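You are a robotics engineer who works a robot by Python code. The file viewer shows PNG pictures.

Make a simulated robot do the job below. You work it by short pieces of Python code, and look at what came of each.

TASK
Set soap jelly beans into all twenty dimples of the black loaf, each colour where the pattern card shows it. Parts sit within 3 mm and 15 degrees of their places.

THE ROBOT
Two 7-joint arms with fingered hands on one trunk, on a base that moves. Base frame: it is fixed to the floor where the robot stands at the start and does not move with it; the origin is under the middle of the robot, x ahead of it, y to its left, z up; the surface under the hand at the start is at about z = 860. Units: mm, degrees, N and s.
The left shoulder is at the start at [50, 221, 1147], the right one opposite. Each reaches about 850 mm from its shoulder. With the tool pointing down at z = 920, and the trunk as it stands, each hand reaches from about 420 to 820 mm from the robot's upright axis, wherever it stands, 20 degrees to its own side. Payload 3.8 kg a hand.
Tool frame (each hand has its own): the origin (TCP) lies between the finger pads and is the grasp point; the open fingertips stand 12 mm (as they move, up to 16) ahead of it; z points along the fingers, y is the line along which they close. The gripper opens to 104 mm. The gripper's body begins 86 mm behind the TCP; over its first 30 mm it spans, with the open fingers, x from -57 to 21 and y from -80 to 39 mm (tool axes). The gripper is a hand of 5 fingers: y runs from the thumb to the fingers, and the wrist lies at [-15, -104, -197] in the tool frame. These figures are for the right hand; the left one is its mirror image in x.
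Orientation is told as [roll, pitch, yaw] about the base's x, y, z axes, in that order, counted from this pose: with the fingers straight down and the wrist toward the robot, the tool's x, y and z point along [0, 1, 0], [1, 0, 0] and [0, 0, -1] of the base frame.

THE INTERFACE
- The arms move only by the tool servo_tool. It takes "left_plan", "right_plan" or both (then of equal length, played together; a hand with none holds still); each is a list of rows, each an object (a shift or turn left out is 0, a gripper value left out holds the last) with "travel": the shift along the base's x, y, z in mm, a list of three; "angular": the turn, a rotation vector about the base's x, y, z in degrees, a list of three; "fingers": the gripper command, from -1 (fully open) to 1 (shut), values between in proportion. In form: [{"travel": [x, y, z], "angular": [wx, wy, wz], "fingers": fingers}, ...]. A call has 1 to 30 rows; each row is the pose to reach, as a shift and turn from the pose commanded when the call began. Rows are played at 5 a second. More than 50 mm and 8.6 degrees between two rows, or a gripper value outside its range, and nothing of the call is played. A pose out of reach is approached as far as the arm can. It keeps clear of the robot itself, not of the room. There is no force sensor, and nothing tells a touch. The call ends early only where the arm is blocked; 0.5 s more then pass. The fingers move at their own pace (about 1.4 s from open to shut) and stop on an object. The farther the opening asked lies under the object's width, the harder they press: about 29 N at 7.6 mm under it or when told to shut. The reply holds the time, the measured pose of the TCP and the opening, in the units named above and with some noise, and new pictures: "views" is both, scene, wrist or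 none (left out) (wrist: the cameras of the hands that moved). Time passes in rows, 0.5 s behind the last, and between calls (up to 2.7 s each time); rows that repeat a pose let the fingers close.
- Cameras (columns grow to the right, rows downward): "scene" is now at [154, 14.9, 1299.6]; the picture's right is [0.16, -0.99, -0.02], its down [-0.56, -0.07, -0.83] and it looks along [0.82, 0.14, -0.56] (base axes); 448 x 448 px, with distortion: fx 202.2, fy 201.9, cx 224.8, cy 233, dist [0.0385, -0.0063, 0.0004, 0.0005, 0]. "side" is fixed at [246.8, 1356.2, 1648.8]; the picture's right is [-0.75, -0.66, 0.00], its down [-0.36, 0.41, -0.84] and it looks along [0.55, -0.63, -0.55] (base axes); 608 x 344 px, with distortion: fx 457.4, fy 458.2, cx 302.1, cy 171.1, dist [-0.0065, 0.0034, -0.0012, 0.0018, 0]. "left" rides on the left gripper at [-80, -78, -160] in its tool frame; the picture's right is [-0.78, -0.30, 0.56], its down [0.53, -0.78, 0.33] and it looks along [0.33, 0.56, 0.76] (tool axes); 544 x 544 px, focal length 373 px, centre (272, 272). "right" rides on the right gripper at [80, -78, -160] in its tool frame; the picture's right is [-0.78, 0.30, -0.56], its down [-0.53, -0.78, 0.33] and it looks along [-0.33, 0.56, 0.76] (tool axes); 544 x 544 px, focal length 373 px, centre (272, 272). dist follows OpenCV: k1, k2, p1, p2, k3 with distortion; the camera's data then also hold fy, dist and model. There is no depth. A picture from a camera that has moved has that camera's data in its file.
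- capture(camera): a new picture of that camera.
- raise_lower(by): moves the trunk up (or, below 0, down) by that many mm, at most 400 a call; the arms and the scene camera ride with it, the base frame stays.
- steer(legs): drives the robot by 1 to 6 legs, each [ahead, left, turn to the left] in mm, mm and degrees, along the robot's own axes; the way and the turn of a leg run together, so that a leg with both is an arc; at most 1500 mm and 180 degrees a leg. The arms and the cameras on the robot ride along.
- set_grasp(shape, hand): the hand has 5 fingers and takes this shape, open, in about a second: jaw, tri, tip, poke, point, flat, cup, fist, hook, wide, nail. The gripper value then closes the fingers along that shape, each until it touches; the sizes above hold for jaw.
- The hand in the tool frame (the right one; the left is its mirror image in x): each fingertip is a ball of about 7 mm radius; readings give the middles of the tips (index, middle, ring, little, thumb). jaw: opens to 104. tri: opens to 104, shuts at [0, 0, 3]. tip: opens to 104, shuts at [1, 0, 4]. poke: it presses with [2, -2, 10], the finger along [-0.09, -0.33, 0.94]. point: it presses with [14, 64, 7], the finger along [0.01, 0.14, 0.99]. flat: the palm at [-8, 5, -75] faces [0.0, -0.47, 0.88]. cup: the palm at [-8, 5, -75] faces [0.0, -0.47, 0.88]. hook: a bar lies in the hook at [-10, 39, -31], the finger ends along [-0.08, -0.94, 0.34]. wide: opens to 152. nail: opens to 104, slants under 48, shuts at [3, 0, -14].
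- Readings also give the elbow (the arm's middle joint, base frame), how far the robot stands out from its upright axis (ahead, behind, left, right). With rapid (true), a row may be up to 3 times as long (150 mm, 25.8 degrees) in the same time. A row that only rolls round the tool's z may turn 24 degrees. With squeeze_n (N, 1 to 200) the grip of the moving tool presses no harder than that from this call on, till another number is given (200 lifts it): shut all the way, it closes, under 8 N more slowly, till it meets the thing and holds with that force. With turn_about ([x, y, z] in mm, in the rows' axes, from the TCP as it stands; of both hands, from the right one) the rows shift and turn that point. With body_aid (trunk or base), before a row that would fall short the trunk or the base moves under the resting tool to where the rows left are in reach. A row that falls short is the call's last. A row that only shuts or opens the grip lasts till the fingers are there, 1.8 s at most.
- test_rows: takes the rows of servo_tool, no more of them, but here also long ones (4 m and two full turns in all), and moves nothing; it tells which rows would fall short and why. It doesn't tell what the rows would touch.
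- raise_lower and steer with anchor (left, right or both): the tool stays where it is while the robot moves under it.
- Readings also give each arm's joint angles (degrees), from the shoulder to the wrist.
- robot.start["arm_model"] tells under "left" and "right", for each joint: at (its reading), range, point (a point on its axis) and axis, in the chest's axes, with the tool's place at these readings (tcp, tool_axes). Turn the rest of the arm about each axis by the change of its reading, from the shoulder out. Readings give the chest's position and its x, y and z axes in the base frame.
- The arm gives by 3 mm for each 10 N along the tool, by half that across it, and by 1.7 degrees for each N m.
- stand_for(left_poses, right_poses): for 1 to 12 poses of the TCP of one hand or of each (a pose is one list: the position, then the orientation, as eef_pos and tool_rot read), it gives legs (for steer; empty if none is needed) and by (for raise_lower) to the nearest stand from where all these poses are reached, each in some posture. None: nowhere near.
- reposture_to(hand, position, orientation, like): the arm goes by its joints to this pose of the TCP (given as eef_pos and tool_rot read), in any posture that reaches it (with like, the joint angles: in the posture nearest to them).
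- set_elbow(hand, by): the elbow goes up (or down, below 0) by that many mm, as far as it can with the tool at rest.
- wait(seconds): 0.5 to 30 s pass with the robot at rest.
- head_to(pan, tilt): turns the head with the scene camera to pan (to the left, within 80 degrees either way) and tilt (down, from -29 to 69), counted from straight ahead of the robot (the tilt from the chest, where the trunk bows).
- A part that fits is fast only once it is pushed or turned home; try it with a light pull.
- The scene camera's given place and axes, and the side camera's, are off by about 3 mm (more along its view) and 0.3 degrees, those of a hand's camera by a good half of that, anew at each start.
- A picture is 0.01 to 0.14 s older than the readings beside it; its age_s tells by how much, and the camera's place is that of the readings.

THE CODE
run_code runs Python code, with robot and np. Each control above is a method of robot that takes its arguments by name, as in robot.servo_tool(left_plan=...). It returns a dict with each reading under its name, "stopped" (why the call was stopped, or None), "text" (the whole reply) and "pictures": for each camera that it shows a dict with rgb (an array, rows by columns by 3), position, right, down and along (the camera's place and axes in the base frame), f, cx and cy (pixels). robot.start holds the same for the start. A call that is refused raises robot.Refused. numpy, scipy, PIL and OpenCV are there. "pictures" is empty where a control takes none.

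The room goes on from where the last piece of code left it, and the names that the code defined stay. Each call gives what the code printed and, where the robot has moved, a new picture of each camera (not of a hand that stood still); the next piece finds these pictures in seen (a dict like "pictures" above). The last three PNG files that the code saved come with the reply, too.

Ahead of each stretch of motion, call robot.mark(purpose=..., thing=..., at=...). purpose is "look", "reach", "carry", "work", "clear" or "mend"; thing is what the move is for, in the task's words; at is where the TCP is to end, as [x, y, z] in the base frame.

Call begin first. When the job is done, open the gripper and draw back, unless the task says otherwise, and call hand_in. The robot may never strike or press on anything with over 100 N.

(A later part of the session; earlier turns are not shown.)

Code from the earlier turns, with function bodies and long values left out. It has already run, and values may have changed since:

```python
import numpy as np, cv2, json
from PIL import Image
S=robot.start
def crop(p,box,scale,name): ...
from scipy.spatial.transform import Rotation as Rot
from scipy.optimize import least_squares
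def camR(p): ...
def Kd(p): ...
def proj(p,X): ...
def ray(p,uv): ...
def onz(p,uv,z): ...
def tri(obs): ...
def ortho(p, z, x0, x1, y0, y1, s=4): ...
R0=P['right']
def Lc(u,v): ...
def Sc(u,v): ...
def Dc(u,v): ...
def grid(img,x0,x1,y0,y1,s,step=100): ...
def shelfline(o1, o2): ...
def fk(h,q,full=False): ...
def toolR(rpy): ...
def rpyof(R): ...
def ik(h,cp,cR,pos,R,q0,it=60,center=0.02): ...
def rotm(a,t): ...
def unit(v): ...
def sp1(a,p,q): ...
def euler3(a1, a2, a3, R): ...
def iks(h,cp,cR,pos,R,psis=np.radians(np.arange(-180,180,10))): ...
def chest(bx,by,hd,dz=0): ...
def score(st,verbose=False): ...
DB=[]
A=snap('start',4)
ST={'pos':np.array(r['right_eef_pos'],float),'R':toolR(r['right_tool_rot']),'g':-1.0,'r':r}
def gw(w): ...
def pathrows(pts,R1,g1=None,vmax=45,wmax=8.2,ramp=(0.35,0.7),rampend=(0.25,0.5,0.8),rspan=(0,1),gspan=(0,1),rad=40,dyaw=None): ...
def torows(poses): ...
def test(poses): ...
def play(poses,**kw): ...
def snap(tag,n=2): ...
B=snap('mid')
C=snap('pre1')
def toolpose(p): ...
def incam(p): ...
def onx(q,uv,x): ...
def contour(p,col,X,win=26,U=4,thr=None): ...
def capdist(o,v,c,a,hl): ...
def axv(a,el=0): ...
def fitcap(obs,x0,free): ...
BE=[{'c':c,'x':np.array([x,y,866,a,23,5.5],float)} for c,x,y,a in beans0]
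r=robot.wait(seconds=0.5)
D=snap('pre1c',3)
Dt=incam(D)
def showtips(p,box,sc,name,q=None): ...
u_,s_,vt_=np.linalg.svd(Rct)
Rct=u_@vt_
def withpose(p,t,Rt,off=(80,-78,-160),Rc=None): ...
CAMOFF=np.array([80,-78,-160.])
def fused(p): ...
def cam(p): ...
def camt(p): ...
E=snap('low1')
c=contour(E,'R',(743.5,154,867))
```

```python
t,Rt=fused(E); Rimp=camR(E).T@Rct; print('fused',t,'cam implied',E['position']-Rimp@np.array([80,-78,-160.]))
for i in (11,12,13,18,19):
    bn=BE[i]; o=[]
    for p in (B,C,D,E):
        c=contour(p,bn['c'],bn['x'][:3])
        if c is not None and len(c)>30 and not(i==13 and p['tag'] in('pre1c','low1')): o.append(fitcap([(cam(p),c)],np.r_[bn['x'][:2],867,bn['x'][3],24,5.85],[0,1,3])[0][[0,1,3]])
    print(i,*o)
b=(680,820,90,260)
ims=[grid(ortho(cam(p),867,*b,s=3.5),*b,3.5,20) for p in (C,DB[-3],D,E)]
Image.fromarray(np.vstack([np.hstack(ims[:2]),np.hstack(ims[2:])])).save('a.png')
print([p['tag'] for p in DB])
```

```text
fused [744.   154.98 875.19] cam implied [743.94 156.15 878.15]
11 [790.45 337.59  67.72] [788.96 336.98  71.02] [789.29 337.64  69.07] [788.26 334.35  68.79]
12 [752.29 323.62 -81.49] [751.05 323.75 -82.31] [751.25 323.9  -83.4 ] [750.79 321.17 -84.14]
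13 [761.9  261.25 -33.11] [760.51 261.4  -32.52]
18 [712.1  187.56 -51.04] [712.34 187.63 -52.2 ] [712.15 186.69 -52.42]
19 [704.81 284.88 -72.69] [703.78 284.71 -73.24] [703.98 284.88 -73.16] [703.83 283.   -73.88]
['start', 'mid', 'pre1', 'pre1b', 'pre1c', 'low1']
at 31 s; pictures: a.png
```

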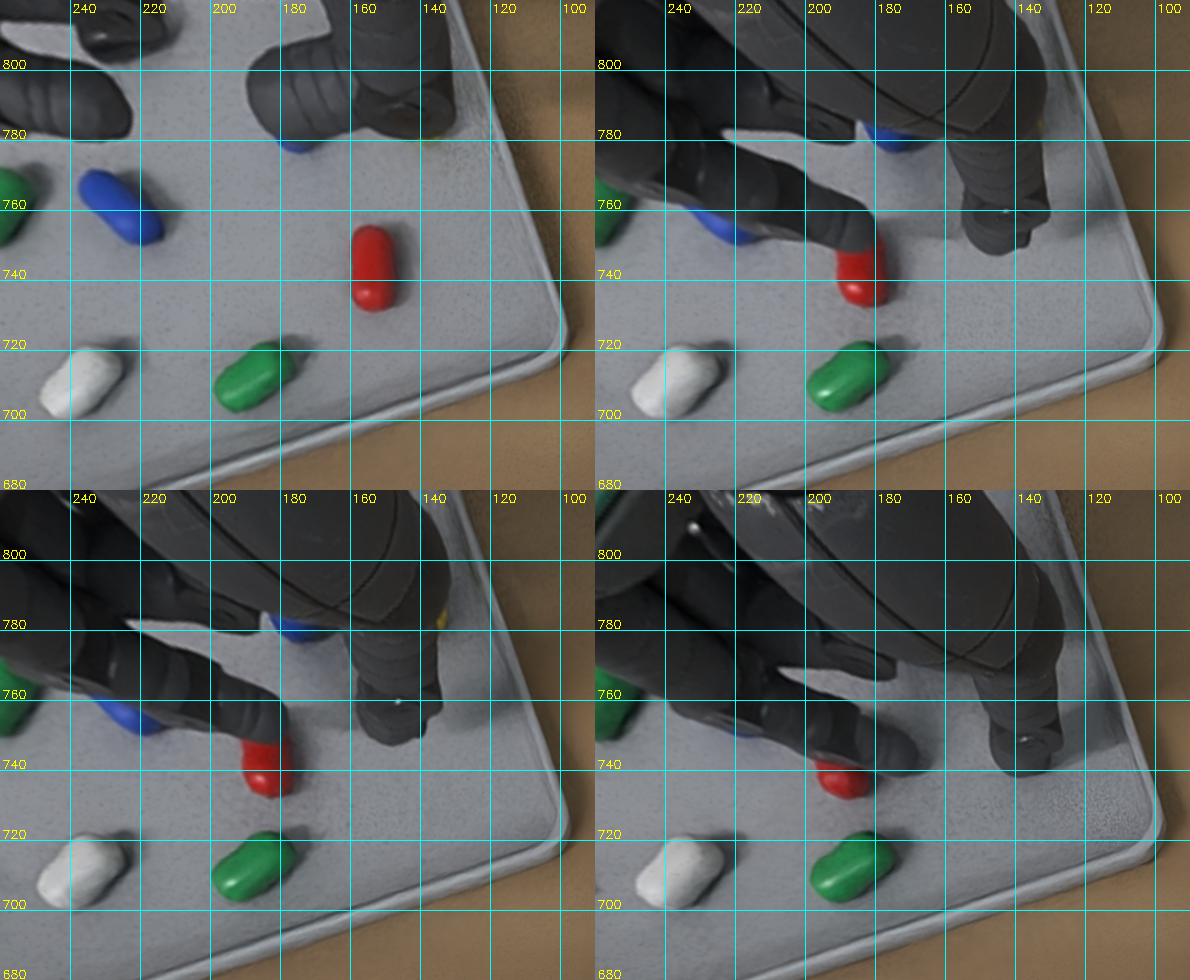

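```python
robot.mark(purpose="mend",thing="red jelly bean",at=[742.5,188,915])
play(pathrows([(743.6,154,900),(742.5,188,917)],toolR([0,0,90]),vmax=20,rad=15))
F=snap('pre1d'); showtips(F,(170,270,330,420),5,'a.png',camt(F))
for z in (867,872):
    c=contour(F,'R',(742.5,188,z)); print(fitcap([(cam(F),c)],[743.5,188,z,0,24,5.85],[0,1,3,4,5]))
    for i in (11,12,18,19):
        bn=BE[i]; o=[]
        for p in (B,C,D,F):
            c=contour(p,bn['c'],bn['x'][:3])
            if c is not None and len(c)>30: o.append(fitcap([(cam(p),c)],np.r_[bn['x'][:2],z,bn['x'][3],24,5.85],[0,1,3])[0][[0,1]])
        print(z,i,*o)
```

```text
t 33.0 rows 6 cmd [742.5 188.  917. ] [ 0.  0. 90.] meas [742.0, 188.0, 916.3] [-0.1, 0.2, 89.9] w 20.9 tips [0.0, 18.3, 3.8] [0.3, -18.5, 3.6] q [-43.9, 27.5, 74.6, 86.7, 87.9, -98.3, -93.1] stopped None
[270.83 312.59] 206.16529775886147 [506 215]
[248.37 374.6 ] 191.4609620784352 [394 525]
(array([743.58, 190.16, 867.  ,  -0.46,  22.9 ,   5.8 ]), 0.2821635653315075)
867 11 [790.45 337.59] [788.96 336.98] [789.29 337.64] [788.66 337.46]
867 12 [752.29 323.62] [751.05 323.75] [751.25 323.9 ] [750.74 323.57]
867 18 [712.1  187.56] [712.34 187.63] [711.79 187.69]
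867 19 [704.81 284.88] [703.78 284.71] [703.98 284.88] [703.63 285.14]
(array([741.64, 188.27, 872.  ,  -0.46,  22.36,   5.66]), 0.2751895001357028)
872 11 [788.75 337.02] [786.35 331.46] [785.98 330.76] [785.6  331.95]
872 12 [751.17 323.25] [749.25 318.54] [748.9  317.43] [748.59 318.49]
872 18 [711.11 185.29] [711.05 184.75] [710.57 185.86]
872 19 [704.39 285.13] [702.98 280.32] [702.92 279.4 ] [702.66 281.01]
at 33 s; pictures: scene, right, side, a.png
```

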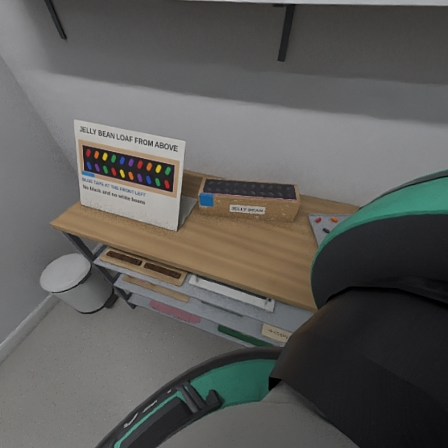

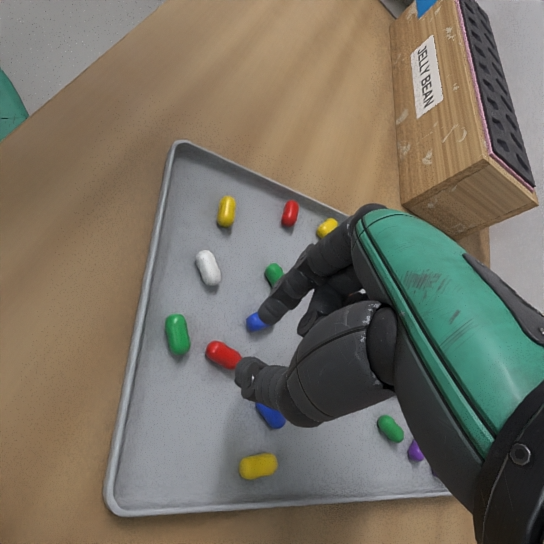

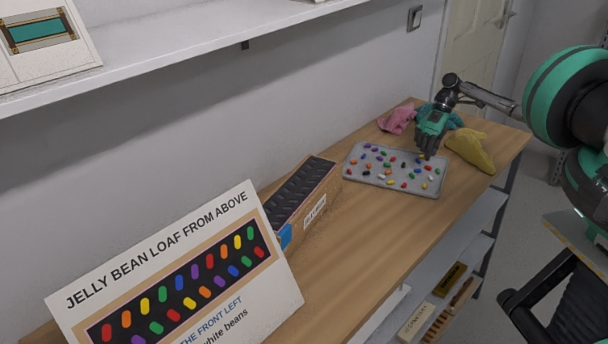

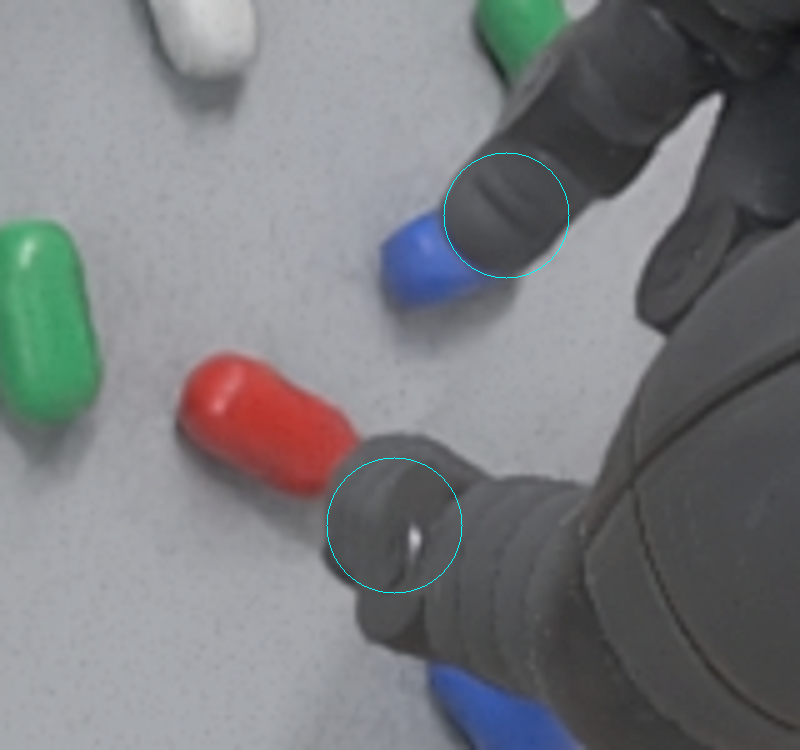

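```python
robot.mark(purpose="reach",thing="red jelly bean",at=[742.5,188.3,875])
play(pathrows([(742.5,188.3,878)],toolR([0,0,90]),vmax=14))
G=snap('low2')
play([(np.array([742.5,188.3,874.5]),ST['R'],ST['g'])])
H=snap('low3')
for p in (G,H):
    Rimp=camR(p).T@Rct; print('implied',p['position']-Rimp@np.array([80,-78,-160.]))
    for i in (11,12,18,19):
        bn=BE[i]; c=contour(p,bn['c'],bn['x'][:3])
        if c is not None and len(c)>30: print(i,fitcap([(withpose(p,*p['cmd']),c)],np.r_[bn['x'][:2],867,bn['x'][3],24,5.85],[0,1,3])[0][[0,1]],end=' ')
    print()
showtips(G,(200,280,330,420),6,'a.png',camt(G)); showtips(H,(200,280,330,420),6,'b.png',camt(H))
```

```text
t 34.4 rows 6 cmd [742.5 188.3 878. ] [ 0.  0. 90.] meas [744.5, 188.6, 878.1] [-0.2, 0.1, 89.9] w 20.9 tips [0.0, 18.3, 3.8] [0.3, -18.5, 3.6] q [-41.6, 27.1, 70.7, 82.1, 85.7, -95.0, -97.4] stopped None
t 35.1 rows 1 cmd [742.5 188.3 874.5] [ 0.  0. 90.] meas [742.1, 188.8, 876.9] [-0.3, 0.1, 89.9] w 20.9 tips [0.8, 16.9, 4.0] [0.3, -18.5, 3.6] q [-41.5, 27.0, 70.5, 81.8, 85.7, -94.8, -97.7] stopped None
implied [742.3  189.89 879.25]
11 [787.98 336.47] 12 [750.38 322.74] 18 [711.48 187.1 ] 19 [703.13 284.5 ] 
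implied [742.19 189.62 875.86]
11 [785.17 334.86] 12 [750.29 320.51] 18 [711.93 186.39] 19 [703.79 282.95] 
[270.83 312.59] 206.16529775886147 [428 198]
[248.37 374.6 ] 191.4609620784352 [293 570]
[268.73 314.1 ] 205.36467563824115 [415 207]
[248.37 374.6 ] 191.4609620784352 [293 570]
at 35 s; pictures: scene, right, side, a.png, b.png
```

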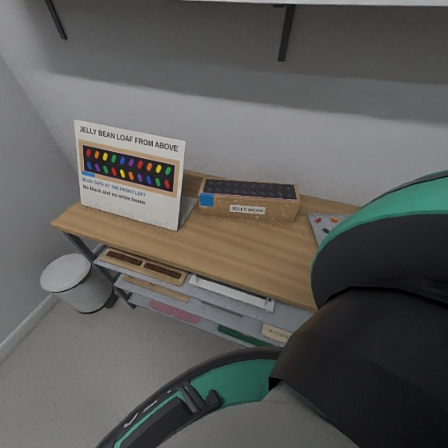

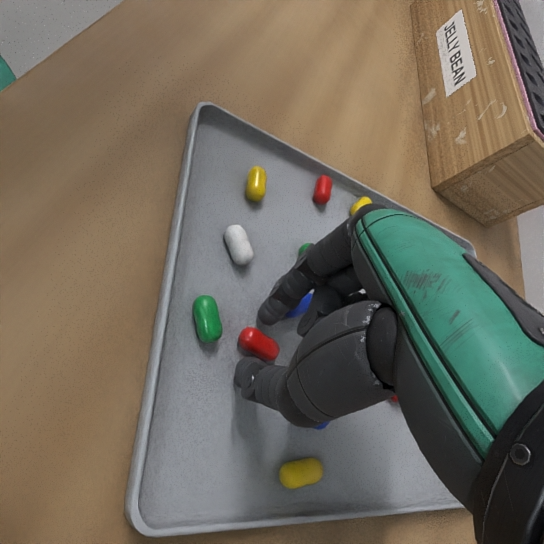

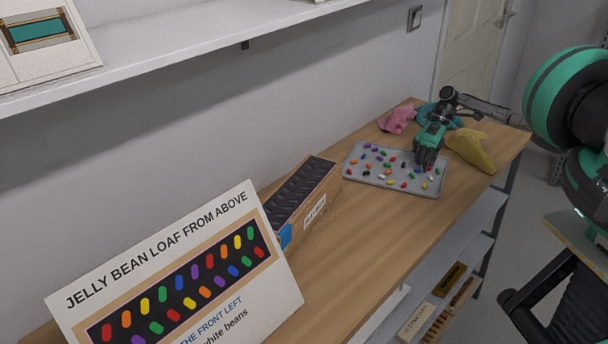

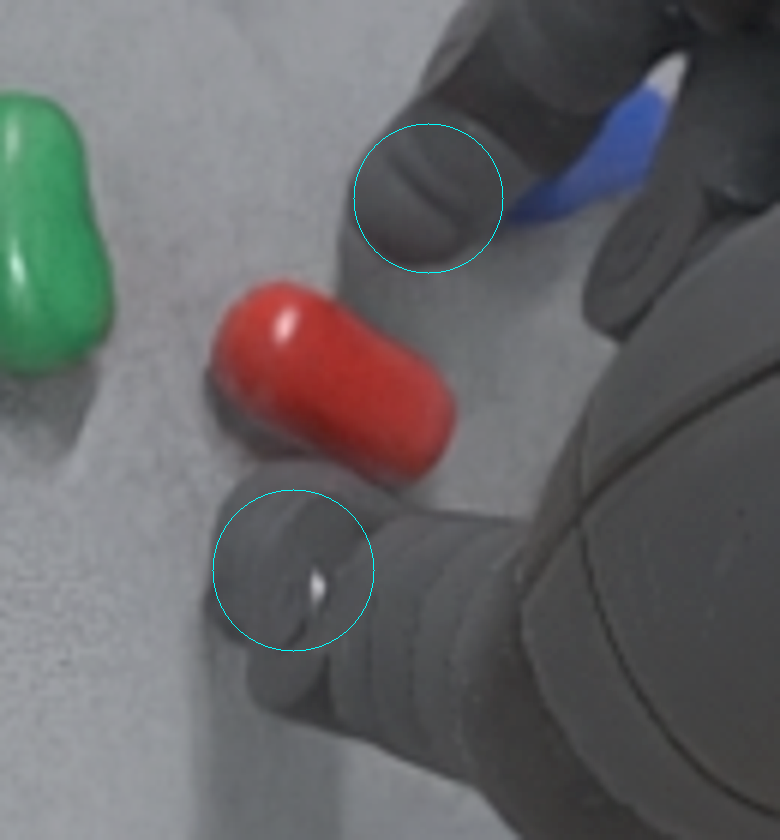

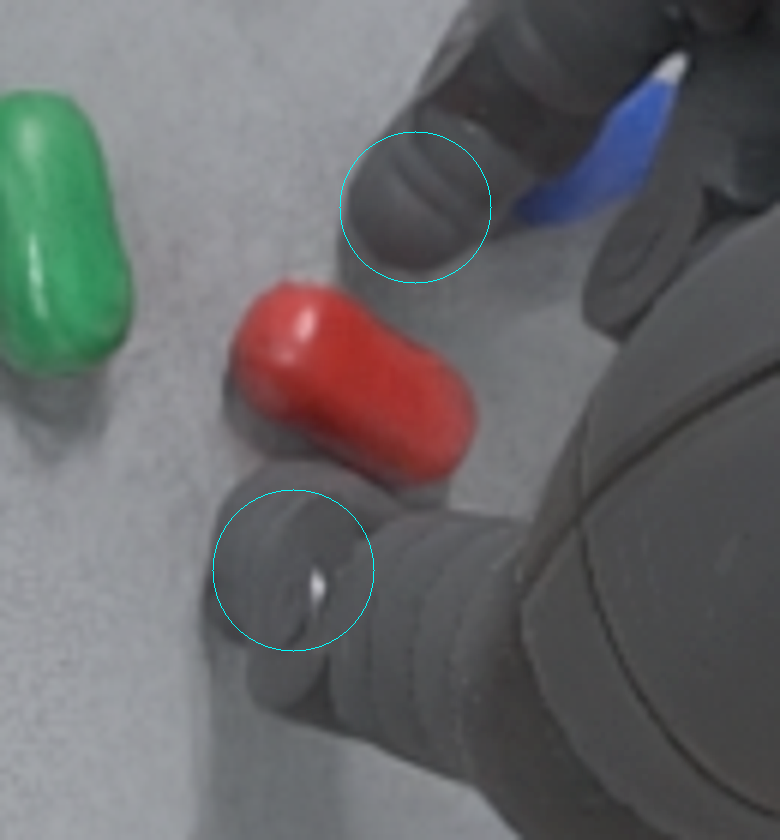

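```python
p0=np.array([742.5,188.3,876.5])
play([(p0,ST['R'],ST['g']),(p0,ST['R'],1.0)],squeeze_n=5)
I=snap('closed1'); showtips(I,(200,280,330,420),6,'a.png',camt(I))
robot.mark(purpose="carry",thing="red jelly bean",at=[882,789,995])
play(pathrows([(742.5,188.3,905)],ST['R'],vmax=12))
J=snap('lift1'); showtips(J,(200,280,330,420),6,'b.png',camt(J))
```

```text
t 36.0 rows 2 cmd [742.5 188.3 876.5] [ 0.  0. 90.] meas [742.4, 189.1, 877.4] [-0.3, 0.1, 89.9] w 8.7 tips [1.1, 12.9, 5.0] [-0.1, -12.2, 2.4] q [-41.5, 27.0, 70.6, 82.0, 85.7, -94.9, -97.6] stopped None
[265.07 320.47] 204.23765568572315 [393 245]
[254.39 362.97] 192.66398210355771 [329 500]
t 38.0 rows 5 cmd [742.5 188.3 905. ] [ 0.  0. 90.] meas [743.9, 188.0, 904.7] [-0.3, 0.2, 89.9] w 12.0 tips [-0.4, 12.0, 3.1] [-0.5, -12.3, 1.8] q [-43.1, 27.2, 73.4, 85.5, 87.1, -97.3, -94.5] stopped None
[268.65 322.43] 202.89349422788302 [414 257]
[255.59 363.34] 192.2913934631501 [336 503]
at 38 s; pictures: scene, right, side, a.png, b.png
```

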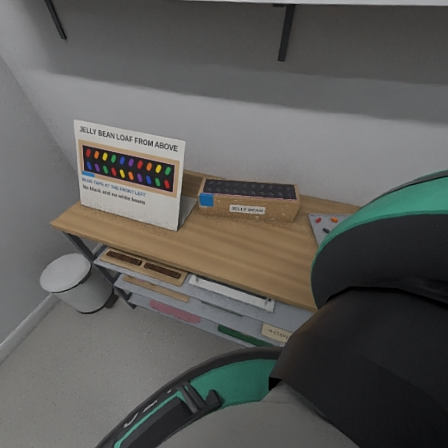

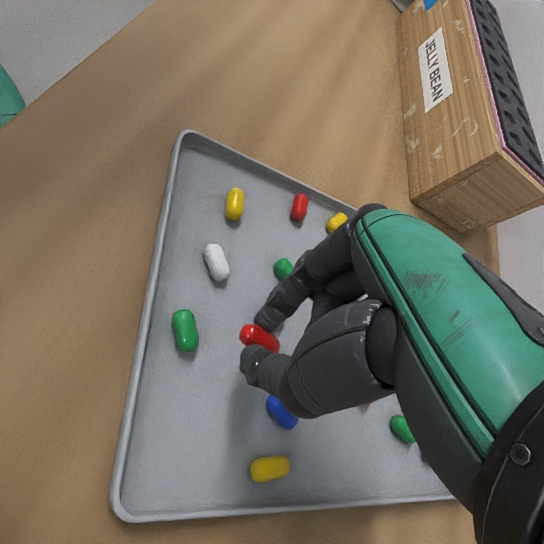

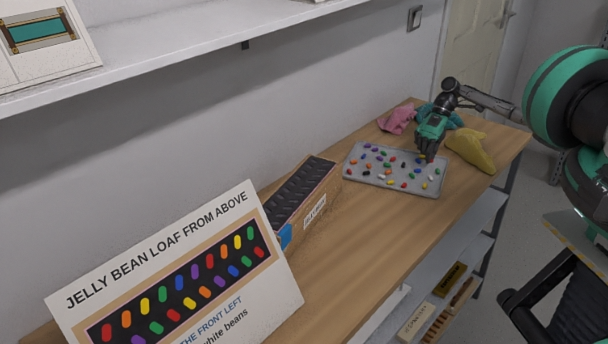

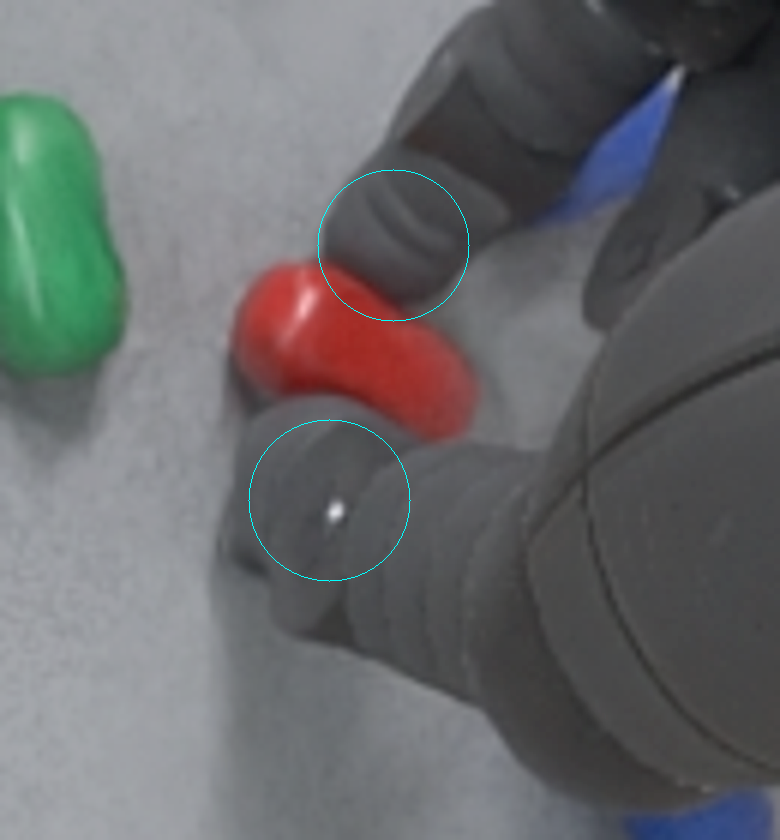

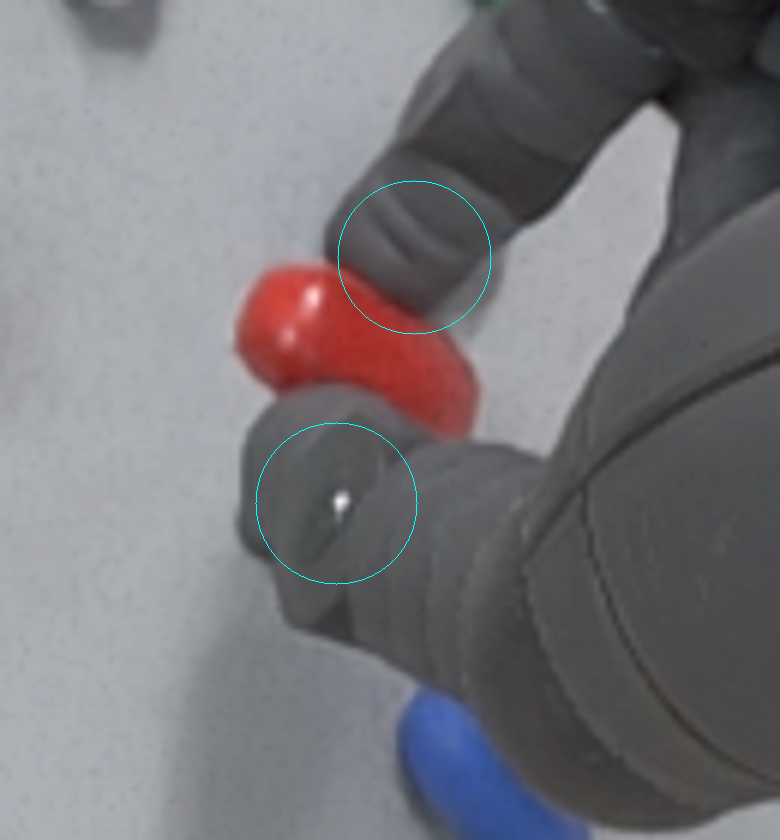

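```python
ZH=9.7
def fitcap(obs,x0,free,loss='cauchy',fs=.35):
    x0=np.array(x0,float); rays=[(p['position'],ray(p,c)) for p,c in obs]
    def res(z):
        x=x0.copy(); x[free]=z
        return np.concatenate([capdist(o,v,x[:3],axv(x[3],x[6] if len(x)>6 else 0),x[4]/2-x[5])-x[5] for o,v in rays])
    s=least_squares(res,x0[free],loss='soft_l1',f_scale=.5); s=least_squares(res,s.x,loss=loss,f_scale=fs); x=x0.copy(); x[free]=s.x
    return x,float(np.median(np.abs(res(s.x))))
def held(p,col,draw=None):
    q=camt(p); c=contour(q,col,(0,2,ZH))
    if c is None: return None
    # drop the part of the outline that the thumb makes
    cc=proj(q,(0,2,ZH))[0]; e=unit(proj(q,(-5,2,ZH))[0]-proj(q,(5,2,ZH))[0]); n=np.array([-e[1],e[0]])
    s=(c-c.mean(0))@e; t=(c-c.mean(0))@n; c2=c[~((t>0)&(s>-13)&(s<17))]
    x,er=fitcap([(q,c2)],[0,2,ZH,0,24,5.85],[0,1,3])
    return x,er,c2
def drawcap(img,q,x,box,sc,colr=(255,255,0)):
    a=axv(x[3],x[6] if len(x)>6 else 0); hl=x[4]/2-x[5]; pts=[]
    for s in (-1,1):
        c=x[:3]+s*hl*a; v=unit(c-q['position']); e1=unit(np.cross(v,[0.3,0.2,1])); e2=np.cross(v,e1)
        pts+= [c+x[5]*(np.cos(t)*e1+np.sin(t)*e2) for t in np.linspace(0,2*np.pi,40)]
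    uv=((proj(q,pts)+.5-box[:2])*sc).astype(np.int32); cv2.polylines(img,[cv2.convexHull(uv)],True,colr,1)
for p in (I,J):
    x,er,c2=held(p,'R'); print(x,er)
c=contour(camt(H),'R',(0,2,ZH)); print('before closing',fitcap([(camt(H),c)],[0,2,ZH,0,24,5.85],[0,1,3]))
box=(220,300,300,380); im=np.array(crop(J,box,8,'a.png')); drawcap(im,camt(J),x,box,8)
for u in c2: cv2.circle(im,tuple(int(v) for v in (u+.5-box[:2])*8),1,(0,255,0),-1)
Image.fromarray(im).save('a.png')
print('card BR',tri([(A,np.array([106.5,203])),(B,np.array([233,47.5]))]))
print('card TR',onz(A,[[372,134]],1120),onz(A,[[372,134]],1115))
ps=pathrows([(742.5,195,950),(810,400,1020),(882,789,1015)],toolR([0,0,83]),rad=120); print(len(ps),test(ps))
```

```text
[-1.54  3.67  9.7   0.69 24.    5.85] 0.23142843404163393
[-1.81  3.77  9.7   0.37 24.    5.85] 0.3006424833896624
before closing (array([-2.29,  1.62,  9.7 ,  0.6 , 24.  ,  5.85]), 0.13567691032659335)
card BR (array([690.07, 851.16, 857.6 ]), [array([-1. , -0.5]), array([0.6, 0.6])])
card TR [[ 843.25  853.75 1120.  ]] [[ 848.43  862.4  1115.  ]]
17 every row is in reach
right fingertips at the last pose, as now bent (base frame): [[883.0, 802.0, 1010.0], [891.0, 786.0, 1070.0], [907.0, 781.0, 1078.0], [918.0, 779.0, 1083.0], [881.0, 778.0, 1012.0]]
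at 38 s; pictures: scene, side, a.png
```

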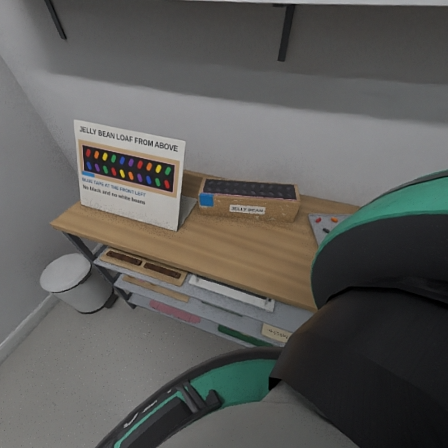

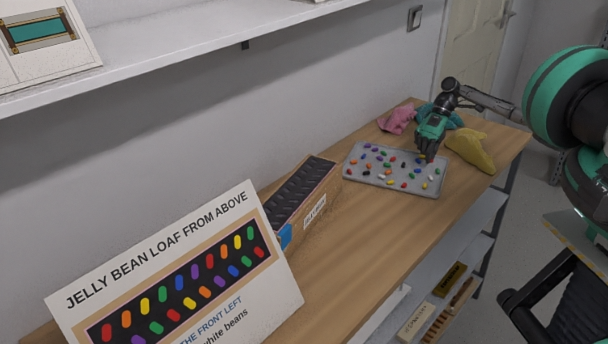

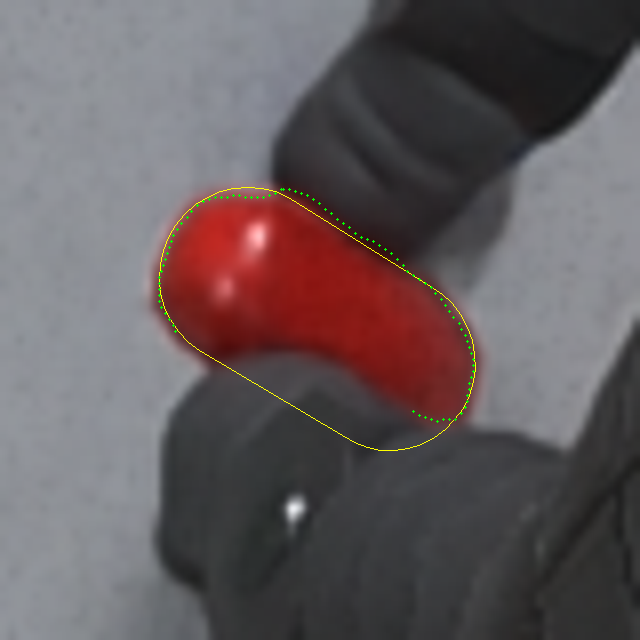

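```python
CAMOFF=np.array([82.2,-81.6,-165.]); ZH=4.7; ZB=872.0
robot.mark(purpose="carry",thing="red jelly bean",at=[879,787,980])
play(pathrows([(742.5,195,950),(810,400,1025),(879,787,1020)],toolR([0,0,83]),rad=120))
K=snap('preplace1',3)
print(held(K,'R')[:2])
crop(K,(100,230,400,544),3.4,'a.png')
b=(810,930,680,830)
ims=[grid(ortho(cam(p),965,*b,s=5),*b,5,20) for p in (withpose(dict(A,cmd=toolpose(A)),*toolpose(A)) | {'cmd':toolpose(A)},K)]
Image.fromarray((255*(np.hstack(ims)/255.)**.7).astype(np.uint8)).save('b.png')
```

```text
t 42.0 rows 17 cmd [ 879.  787. 1020.] [ 0.  0. 83.] meas [879.4, 789.4, 1019.5] [-0.3, 0.1, 82.7] w 9.6 tips [1.4, 10.9, 3.9] [0.3, -12.0, 2.4] q [54.1, 39.9, -25.1, 59.2, 64.2, -71.7, -32.0] stopped None
(array([ 0.6 , -0.02,  4.7 , -3.99, 24.  ,  5.85]), 0.16320599460503527)
at 42 s; pictures: scene, right, side, a.png, b.png
```

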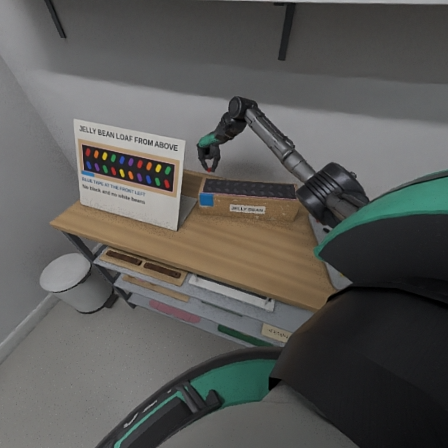

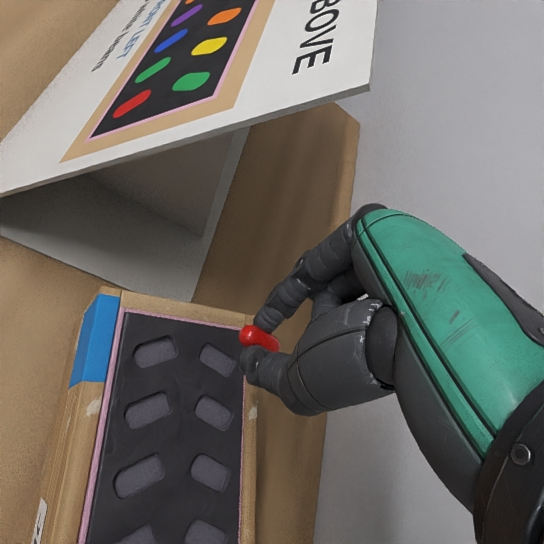

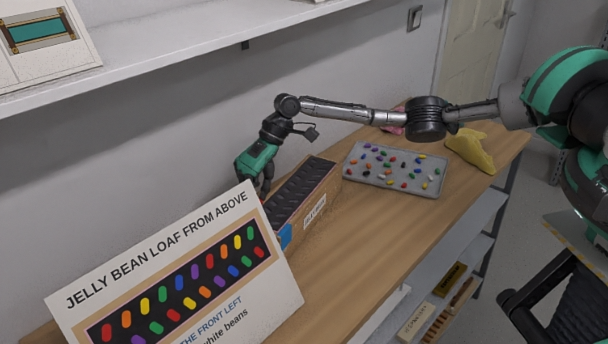

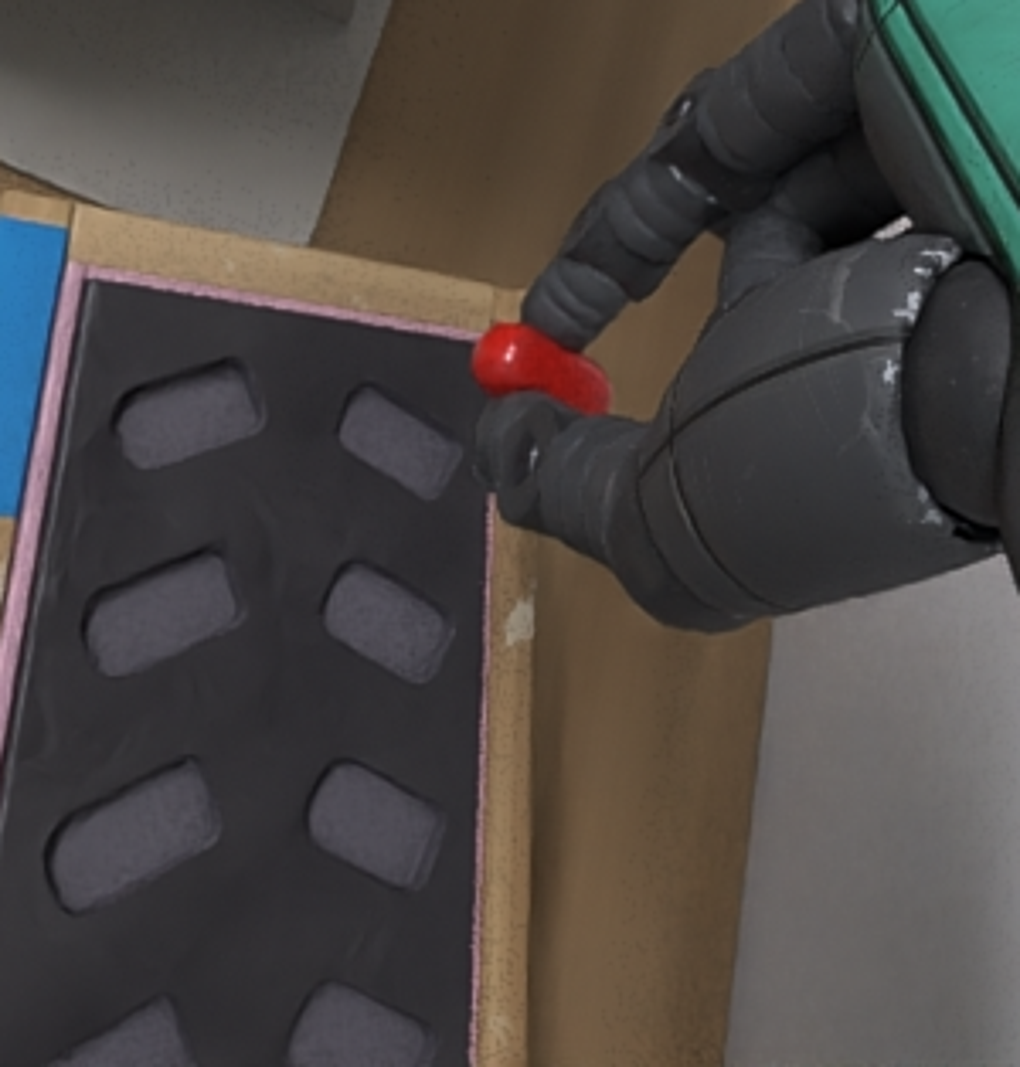

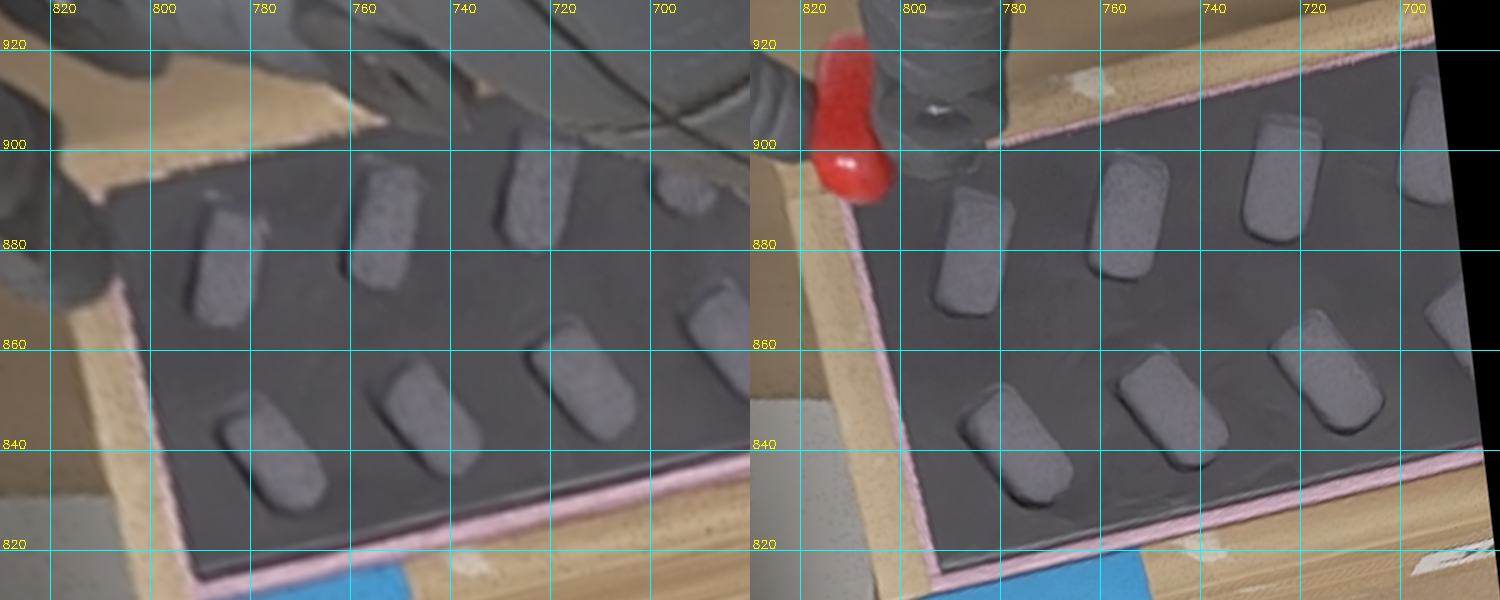

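```python
A['cmd']=toolpose(A)
LO=np.array([860.5,781.0,13.6,32.0,40.0,965.0])  # centre of column 1, direction, pitch, row gap, mid-depth z
def dimple(row,j,LO_=None):
    x,y,a,pt,gap,z=LO if LO_ is None else LO_; a_=np.radians(a)
    f=np.array([np.cos(a_),np.sin(a_)]); rt=np.array([np.sin(a_),-np.cos(a_)])
    c=np.array([x,y])+rt*pt*j+f*gap/2*(1 if row=='b' else -1)
    return np.r_[c,z], a+(-20 if row=='b' else 20)
def rrect(ang,Lh=12.3,Wh=6.2,rc=3.5,s=4,half=17):
    g=half-(np.arange(2*half*s)+.5)/s; X,Y=np.meshgrid(g,g,indexing='ij'); a=np.radians(ang)
    u=np.abs(X*np.cos(a)+Y*np.sin(a))-(Lh-rc); v=np.abs(-X*np.sin(a)+Y*np.cos(a))-(Wh-rc)
    sd=np.hypot(np.maximum(u,0),np.maximum(v,0))+np.minimum(np.maximum(u,v),0)-rc
    return (1/(1+np.exp(sd/.4))).astype(np.float32),(sd<3.5).astype(np.float32)
def finddim(q,row,j,R=6):
    c,a=dimple(row,j); s=4; h=17+R
    e=axv(a); n=axv(a+90); uv=proj(q,[c+14*u*e+8*v*n for u in(-1,1) for v in(-1,1)])
    if uv.min()<1 or uv.max()>542: return None
    if (c-q['position'])@q['along']<50: return None
    im=ortho(q,c[2],c[0]-h,c[0]+h,c[1]-h,c[1]+h,s).astype(np.float32).mean(2); im=np.minimum(im,np.percentile(im,50)*2)
    T,M=rrect(a); 
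    if im.shape[0]<T.shape[0]: return None
    res=cv2.matchTemplate(im,T,cv2.TM_CCOEFF_NORMED,mask=M); res=np.nan_to_num(res,posinf=0,neginf=0); i,k=np.unravel_index(res.argmax(),res.shape)
    if min(i,k)==0 or i==res.shape[0]-1 or k==res.shape[1]-1: return None
    def sub(a,b,c): return .5*(a-c)/(a-2*b+c)
    di=sub(*res[i-1:i+2,k]); dk=sub(*res[i,k-1:k+2])
    X=np.array([c[0]+R-(i+di)/s,c[1]+R-(k+dk)/s,c[2]]); return X,float(res[i,k]),proj(q,X)[0]
DOBS={}
def alldims(p,thr=.72,pr=True):
    q=cam(p); out={}
    for row in 'bf':
        for j in range(10):
            f=finddim(q,row,j)
            if f and f[1]>thr:
                out[(row,j)]=f[2]
                if pr: print(p['tag'],row,j,(f[0]-dimple(row,j)[0])[:2],round(f[1],2))
    p['dims']=out; return out
for p in (A,B,K): alldims(p)
def fitloaf(ps,free=(0,1,2,3,4,5)):
    free=list(free)
    def res(z):
        L=LO.copy(); L[free]=z[:len(free)]; o=[]
        for n,p in enumerate(ps):
            d=z[len(free)+6*n:len(free)+6*n+6]; t,Rt=fused(p)
            q=withpose(p,t+d[:3],Rot.from_rotvec(d[3:],degrees=True).as_matrix()@Rt,off=CAMOFF)
            for (row,j),uv in p['dims'].items(): o+=list((proj(q,dimple(row,j,L)[0])[0]-uv)/.6)
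            o+=list(d[:3]/.6)+list(d[3:]/.08)
        return np.array(o)
    s=least_squares(res,np.r_[LO[free],np.zeros(6*len(ps))],loss='soft_l1'); L=LO.copy(); L[free]=s.x[:len(free)]
    cov=np.linalg.inv(s.jac.T@s.jac); return L,np.sqrt(np.diag(cov))[:len(free)],np.sqrt(np.mean(s.fun**2)),s.x[len(free):].reshape(-1,6)
print(fitloaf([A,B,K]))
```

```text
start b 0 [-3.57 -1.54] 0.87
start b 1 [-2.39 -1.55] 0.86
start b 2 [-4.  -1.1] 0.81
start b 6 [-4.79 -0.72] 0.81
start b 7 [-5.23  0.36] 0.81
start f 0 [-1.19 -1.24] 0.84
start f 1 [-2.44 -1.8 ] 0.86
start f 2 [-2.32 -1.49] 0.88
start f 3 [-2.06 -1.  ] 0.89
start f 6 [-2.73 -0.28] 0.91
preplace1 b 0 [-0.17 -1.06] 0.93
preplace1 b 1 [-0.29 -0.66] 0.92
preplace1 b 2 [-0.18 -0.27] 0.91
preplace1 f 0 [ 0.56 -0.71] 0.86
preplace1 f 1 [ 0.3  -0.29] 0.89
preplace1 f 2 [0.21 0.2 ] 0.87
(array([861.36, 781.44,  13.34,  32.13,  39.68, 960.91]), array([1.26, 1.03, 0.19, 0.25, 0.49, 2.26]), np.float64(0.6274546961322608), array([[ 0.64, -0.17,  0.28, -0.03, -0.04, -0.01],
       [-0.  ,  0.  ,  0.  ,  0.  ,  0.  ,  0.  ],
       [-0.64,  0.17, -0.28,  0.01,  0.01, -0.01]]))
at 42 s; pictures: none, as the robot has not moved
```

```python
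def mont(items,sc,name,half=14,gam=.7):
    ims=[]
    for p,uv in items:
        u,v=int(round(uv[0])),int(round(uv[1])); pad=cv2.copyMakeBorder(p['rgb'],50,50,50,50,cv2.BORDER_CONSTANT)
        im=cv2.resize(pad[v+50-half:v+50+half,u+50-half:u+50+half],None,fx=sc,fy=sc,interpolation=cv2.INTER_CUBIC)
        im=(255*(im/255.)**gam).astype(np.uint8); c=((np.array(uv)-[u-half,v-half]+.5)*sc).astype(int)
        cv2.drawMarker(im,(int(c[0]),int(c[1])),(0,255,0),cv2.MARKER_CROSS,10,1); ims.append(im)
    Image.fromarray(np.hstack(ims)).save(name)
fl={'A':(233.6,255.6),'B':(337.3,76.2),'K':(126.2,312.0)}
X,e=tri([(cam(A),fl['A']),(cam(B),fl['B']),(cam(K),fl['K'])]); print(X,e)
mont([(A,fl['A']),(B,fl['B']),(K,fl['K'])],12,'a.png')
tp={'A':(229.3,247.5),'B':(333.3,72.0),'K':(119.5,297.0)}
X,e=tri([(cam(A),tp['A']),(cam(B),tp['B']),(cam(K),tp['K'])]); print(X,e)
mont([(A,tp['A']),(B,tp['B']),(K,tp['K'])],12,'b.png')
```

```text
[816.09 793.21 961.13] [array([-0. , -0.1]), array([0.4, 0.4]), array([-1. , -0.6])]
[810.12 801.46 957.94] [array([-0.5,  0.2]), array([0.3, 0.1]), array([ 0.2, -0.4])]
at 42 s; pictures: a.png, b.png
```

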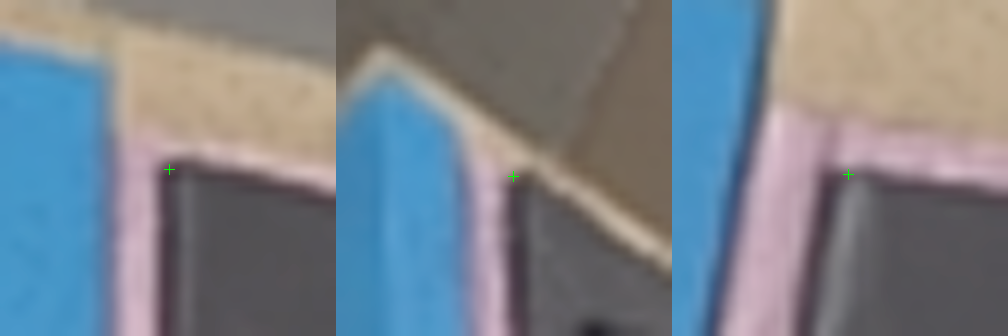

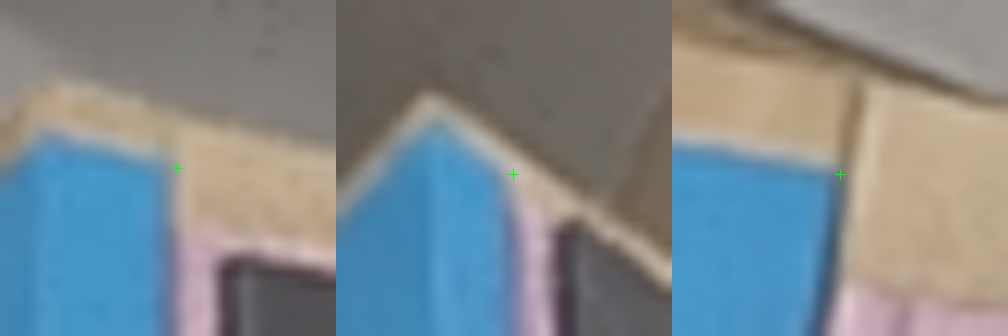

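```python
print(tri([(cam(A),(234.9,255.0)),(cam(B),(338.5,75.4)),(cam(K),(126.6,311.6))]))
LO=np.array([861.36,781.44,13.34,32.05,39.9,961.0])
def dimseen(p,row,j,pr=True):
    """dimple centre in the frame of this picture's commanded pose, from the grid shifted onto the dimples seen nearby"""
    q=withpose(p,*p['cmd'],off=CAMOFF); t,Rt=fused(p); q=withpose(p,p['cmd'][0],Rt,off=CAMOFF); D_=[];W=[]
    for rr in 'bf':
        for k in range(max(0,j-2),min(10,j+4)):
            if (rr,k) in FILLED: continue
            f=finddim(q,rr,k)
            if f and f[1]>.8:
                D_.append((f[0]-dimple(rr,k)[0])[:2]); W.append(1/(1+np.linalg.norm(dimple(rr,k)[0]-dimple(row,j)[0])/25)**2)
                if pr: print('  ',rr,k,D_[-1],round(f[1],2),end='')
    d=np.average(D_,0,W) if D_ else np.zeros(2)
    if pr: print('\n  shift',d,len(D_))
    c,a=dimple(row,j); return np.r_[c[:2]+d,c[2]],a
FILLED={}
def placepose(c,a,hb,yaw0):
    # tool pose (xy, yaw) that puts the held bean hb on centre c with axis a
    v=toolR([0,0,yaw0])@axv(hb[3]); da=(a-np.degrees(np.arctan2(v[1],v[0]))+90)%180-90
    yaw=yaw0+da; off=toolR([0,0,yaw])@hb[:3]; return c[:2]-off[:2],yaw
c,a=dimseen(K,'b',0); hb=held(K,'R')[0]; hb[3]*=.5
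xy,yaw=placepose(c,a,hb,83); print(c,a,xy,yaw)
play(pathrows([(xy[0],xy[1],982)],toolR([0,0,yaw]),vmax=14))
M=snap('low_place1',3); c,a=dimseen(M,'b',0); hb=held(M,'R')[0]; print(hb,placepose(c,a,hb,yaw))
crop(M,(130,240,370,480),4,'a.png')
alldims(M,pr=False); print(fitloaf([A,K,M]))
```

```text
(array([816.23, 792.9 , 963.29]), [array([-0.2,  0. ]), array([0.3, 0.2]), array([-0.4, -0.5])])
   b 0 [ 0.58 -1.63] 0.94   b 1 [ 0.67 -1.72] 0.92   b 2 [ 1.06 -1.81] 0.92   f 0 [ 0.46 -1.68] 0.87   f 1 [ 0.49 -1.75] 0.9   f 2 [ 0.67 -1.76] 0.88
  shift [ 0.6  -1.66] 6
[881.38 784.38 961.  ] -6.66 [881.97 784.31] 81.34404679104404
t 43.6 rows 6 cmd [882.  784.3 982. ] [ 0.   0.  81.3] meas [881.7, 785.1, 980.8] [0.0, -0.1, 81.6] w 9.6 tips [1.4, 10.9, 3.9] [0.3, -12.0, 2.4] q [50.9, 38.9, -24.6, 56.9, 64.1, -67.3, -33.7] stopped None
   b 2 [ 1.29 -1.26] 0.91   f 0 [ 0.42 -0.89] 0.86   f 1 [ 0.88 -0.89] 0.88   f 2 [ 0.92 -1.15] 0.88
  shift [ 0.79 -1.  ] 4
[ 0.61 -0.02  4.7  -4.13 24.    5.85] (array([882.17, 784.95]), np.float64(79.21161392563971))
(array([861.31, 781.37,  13.39,  32.11,  39.66, 961.41]), array([0.84, 0.76, 0.16, 0.21, 0.4 , 1.72]), np.float64(0.6333528130120764), array([[ 0.83, -0.08,  0.42, -0.02, -0.05, -0.  ],
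       [-0.54,  0.18, -0.18,  0.01,  0.01, -0.01],
       [-0.09, -0.1 , -0.19,  0.01,  0.  , -0.01]]))
at 44 s; pictures: scene, right, side, a.png
```

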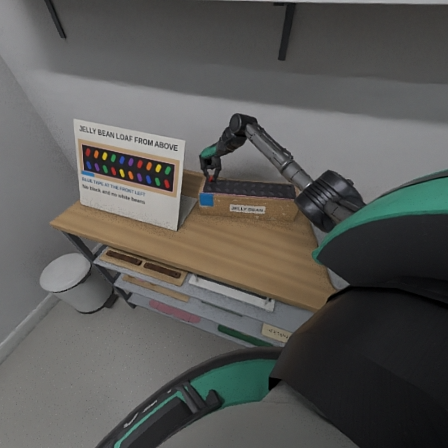

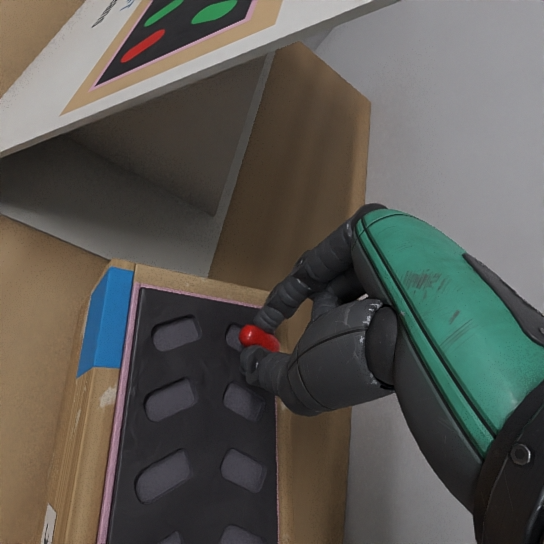

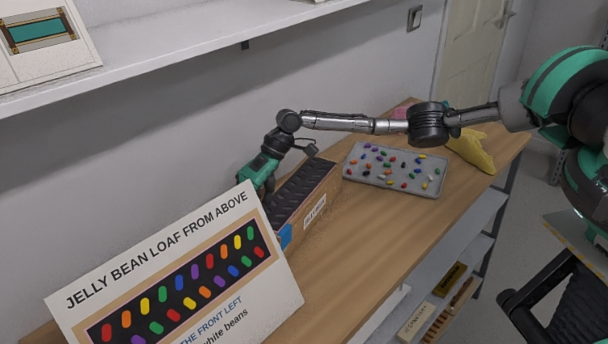

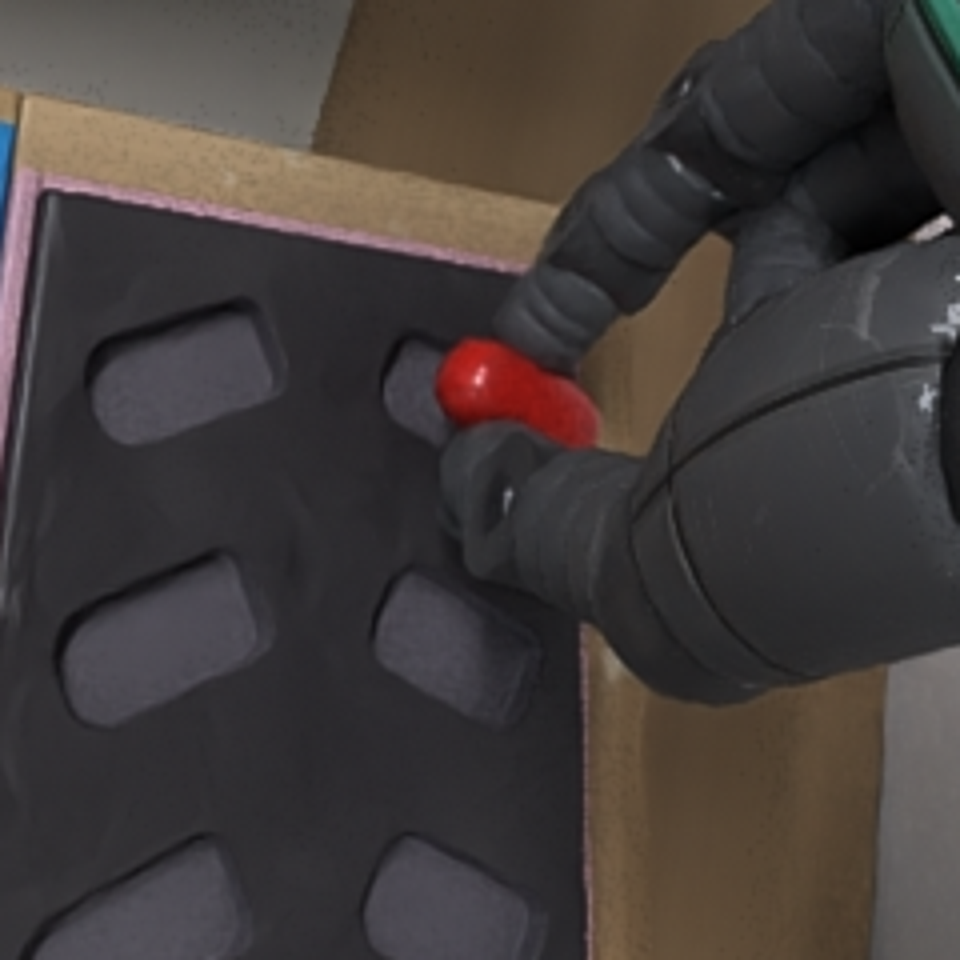

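```python
play(pathrows([(882.0,784.9,973.3)],toolR([0,0,82]),vmax=8,ramp=(),rampend=(.4,)))
N=snap('down1',3); c,a=dimseen(N,'b',0); hb=held(N,'R')[0]; print(hb,placepose(c,a,hb,82))
def pnp(p,free=(0,1,2)):
    t,Rt=fused(p); t=p['cmd'][0]; ds=alldims(p,thr=.8,pr=False)
    def res(d):
        q=withpose(p,t+d[:3],Rot.from_rotvec(d[3:],degrees=True).as_matrix()@Rt,off=CAMOFF)
        return np.r_[np.concatenate([(proj(q,dimple(*k)[0])[0]-uv)/.5 for k,uv in ds.items()]),d[3:]/.1]
    return least_squares(res,np.zeros(6),loss='soft_l1').x,len(ds)
for p in (K,M,N): print(pnp(p))
crop(N,(130,240,370,480),4,'a.png')
```

```text
t 44.2 rows 2 cmd [882.  784.9 973.3] [ 0.  0. 82.] meas [882.1, 785.7, 976.4] [0.0, -0.2, 82.1] w 9.6 tips [1.4, 10.9, 3.9] [0.3, -12.0, 2.4] q [50.9, 38.4, -24.6, 55.6, 64.3, -66.8, -35.1] stopped None
   b 2 [-0.75 -1.16] 0.89   f 0 [-0.18 -1.72] 0.85   f 1 [-0.09 -1.18] 0.88   f 2 [-0.02 -0.84] 0.86
  shift [-0.24 -1.32] 4
[ 0.62 -0.09  4.7  -3.4  24.    5.85] (array([881.16, 784.7 ]), np.float64(79.94354902080889))
(array([-0.36,  1.82, -0.76,  0.01,  0.01, -0.02]), 6)
(array([-0.41,  1.21, -1.42,  0.01,  0.01, -0.01]), 4)
(array([-0.52,  0.93,  2.12,  0.01, -0.  , -0.  ]), 4)
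at 44 s; pictures: scene, right, side, a.png
```

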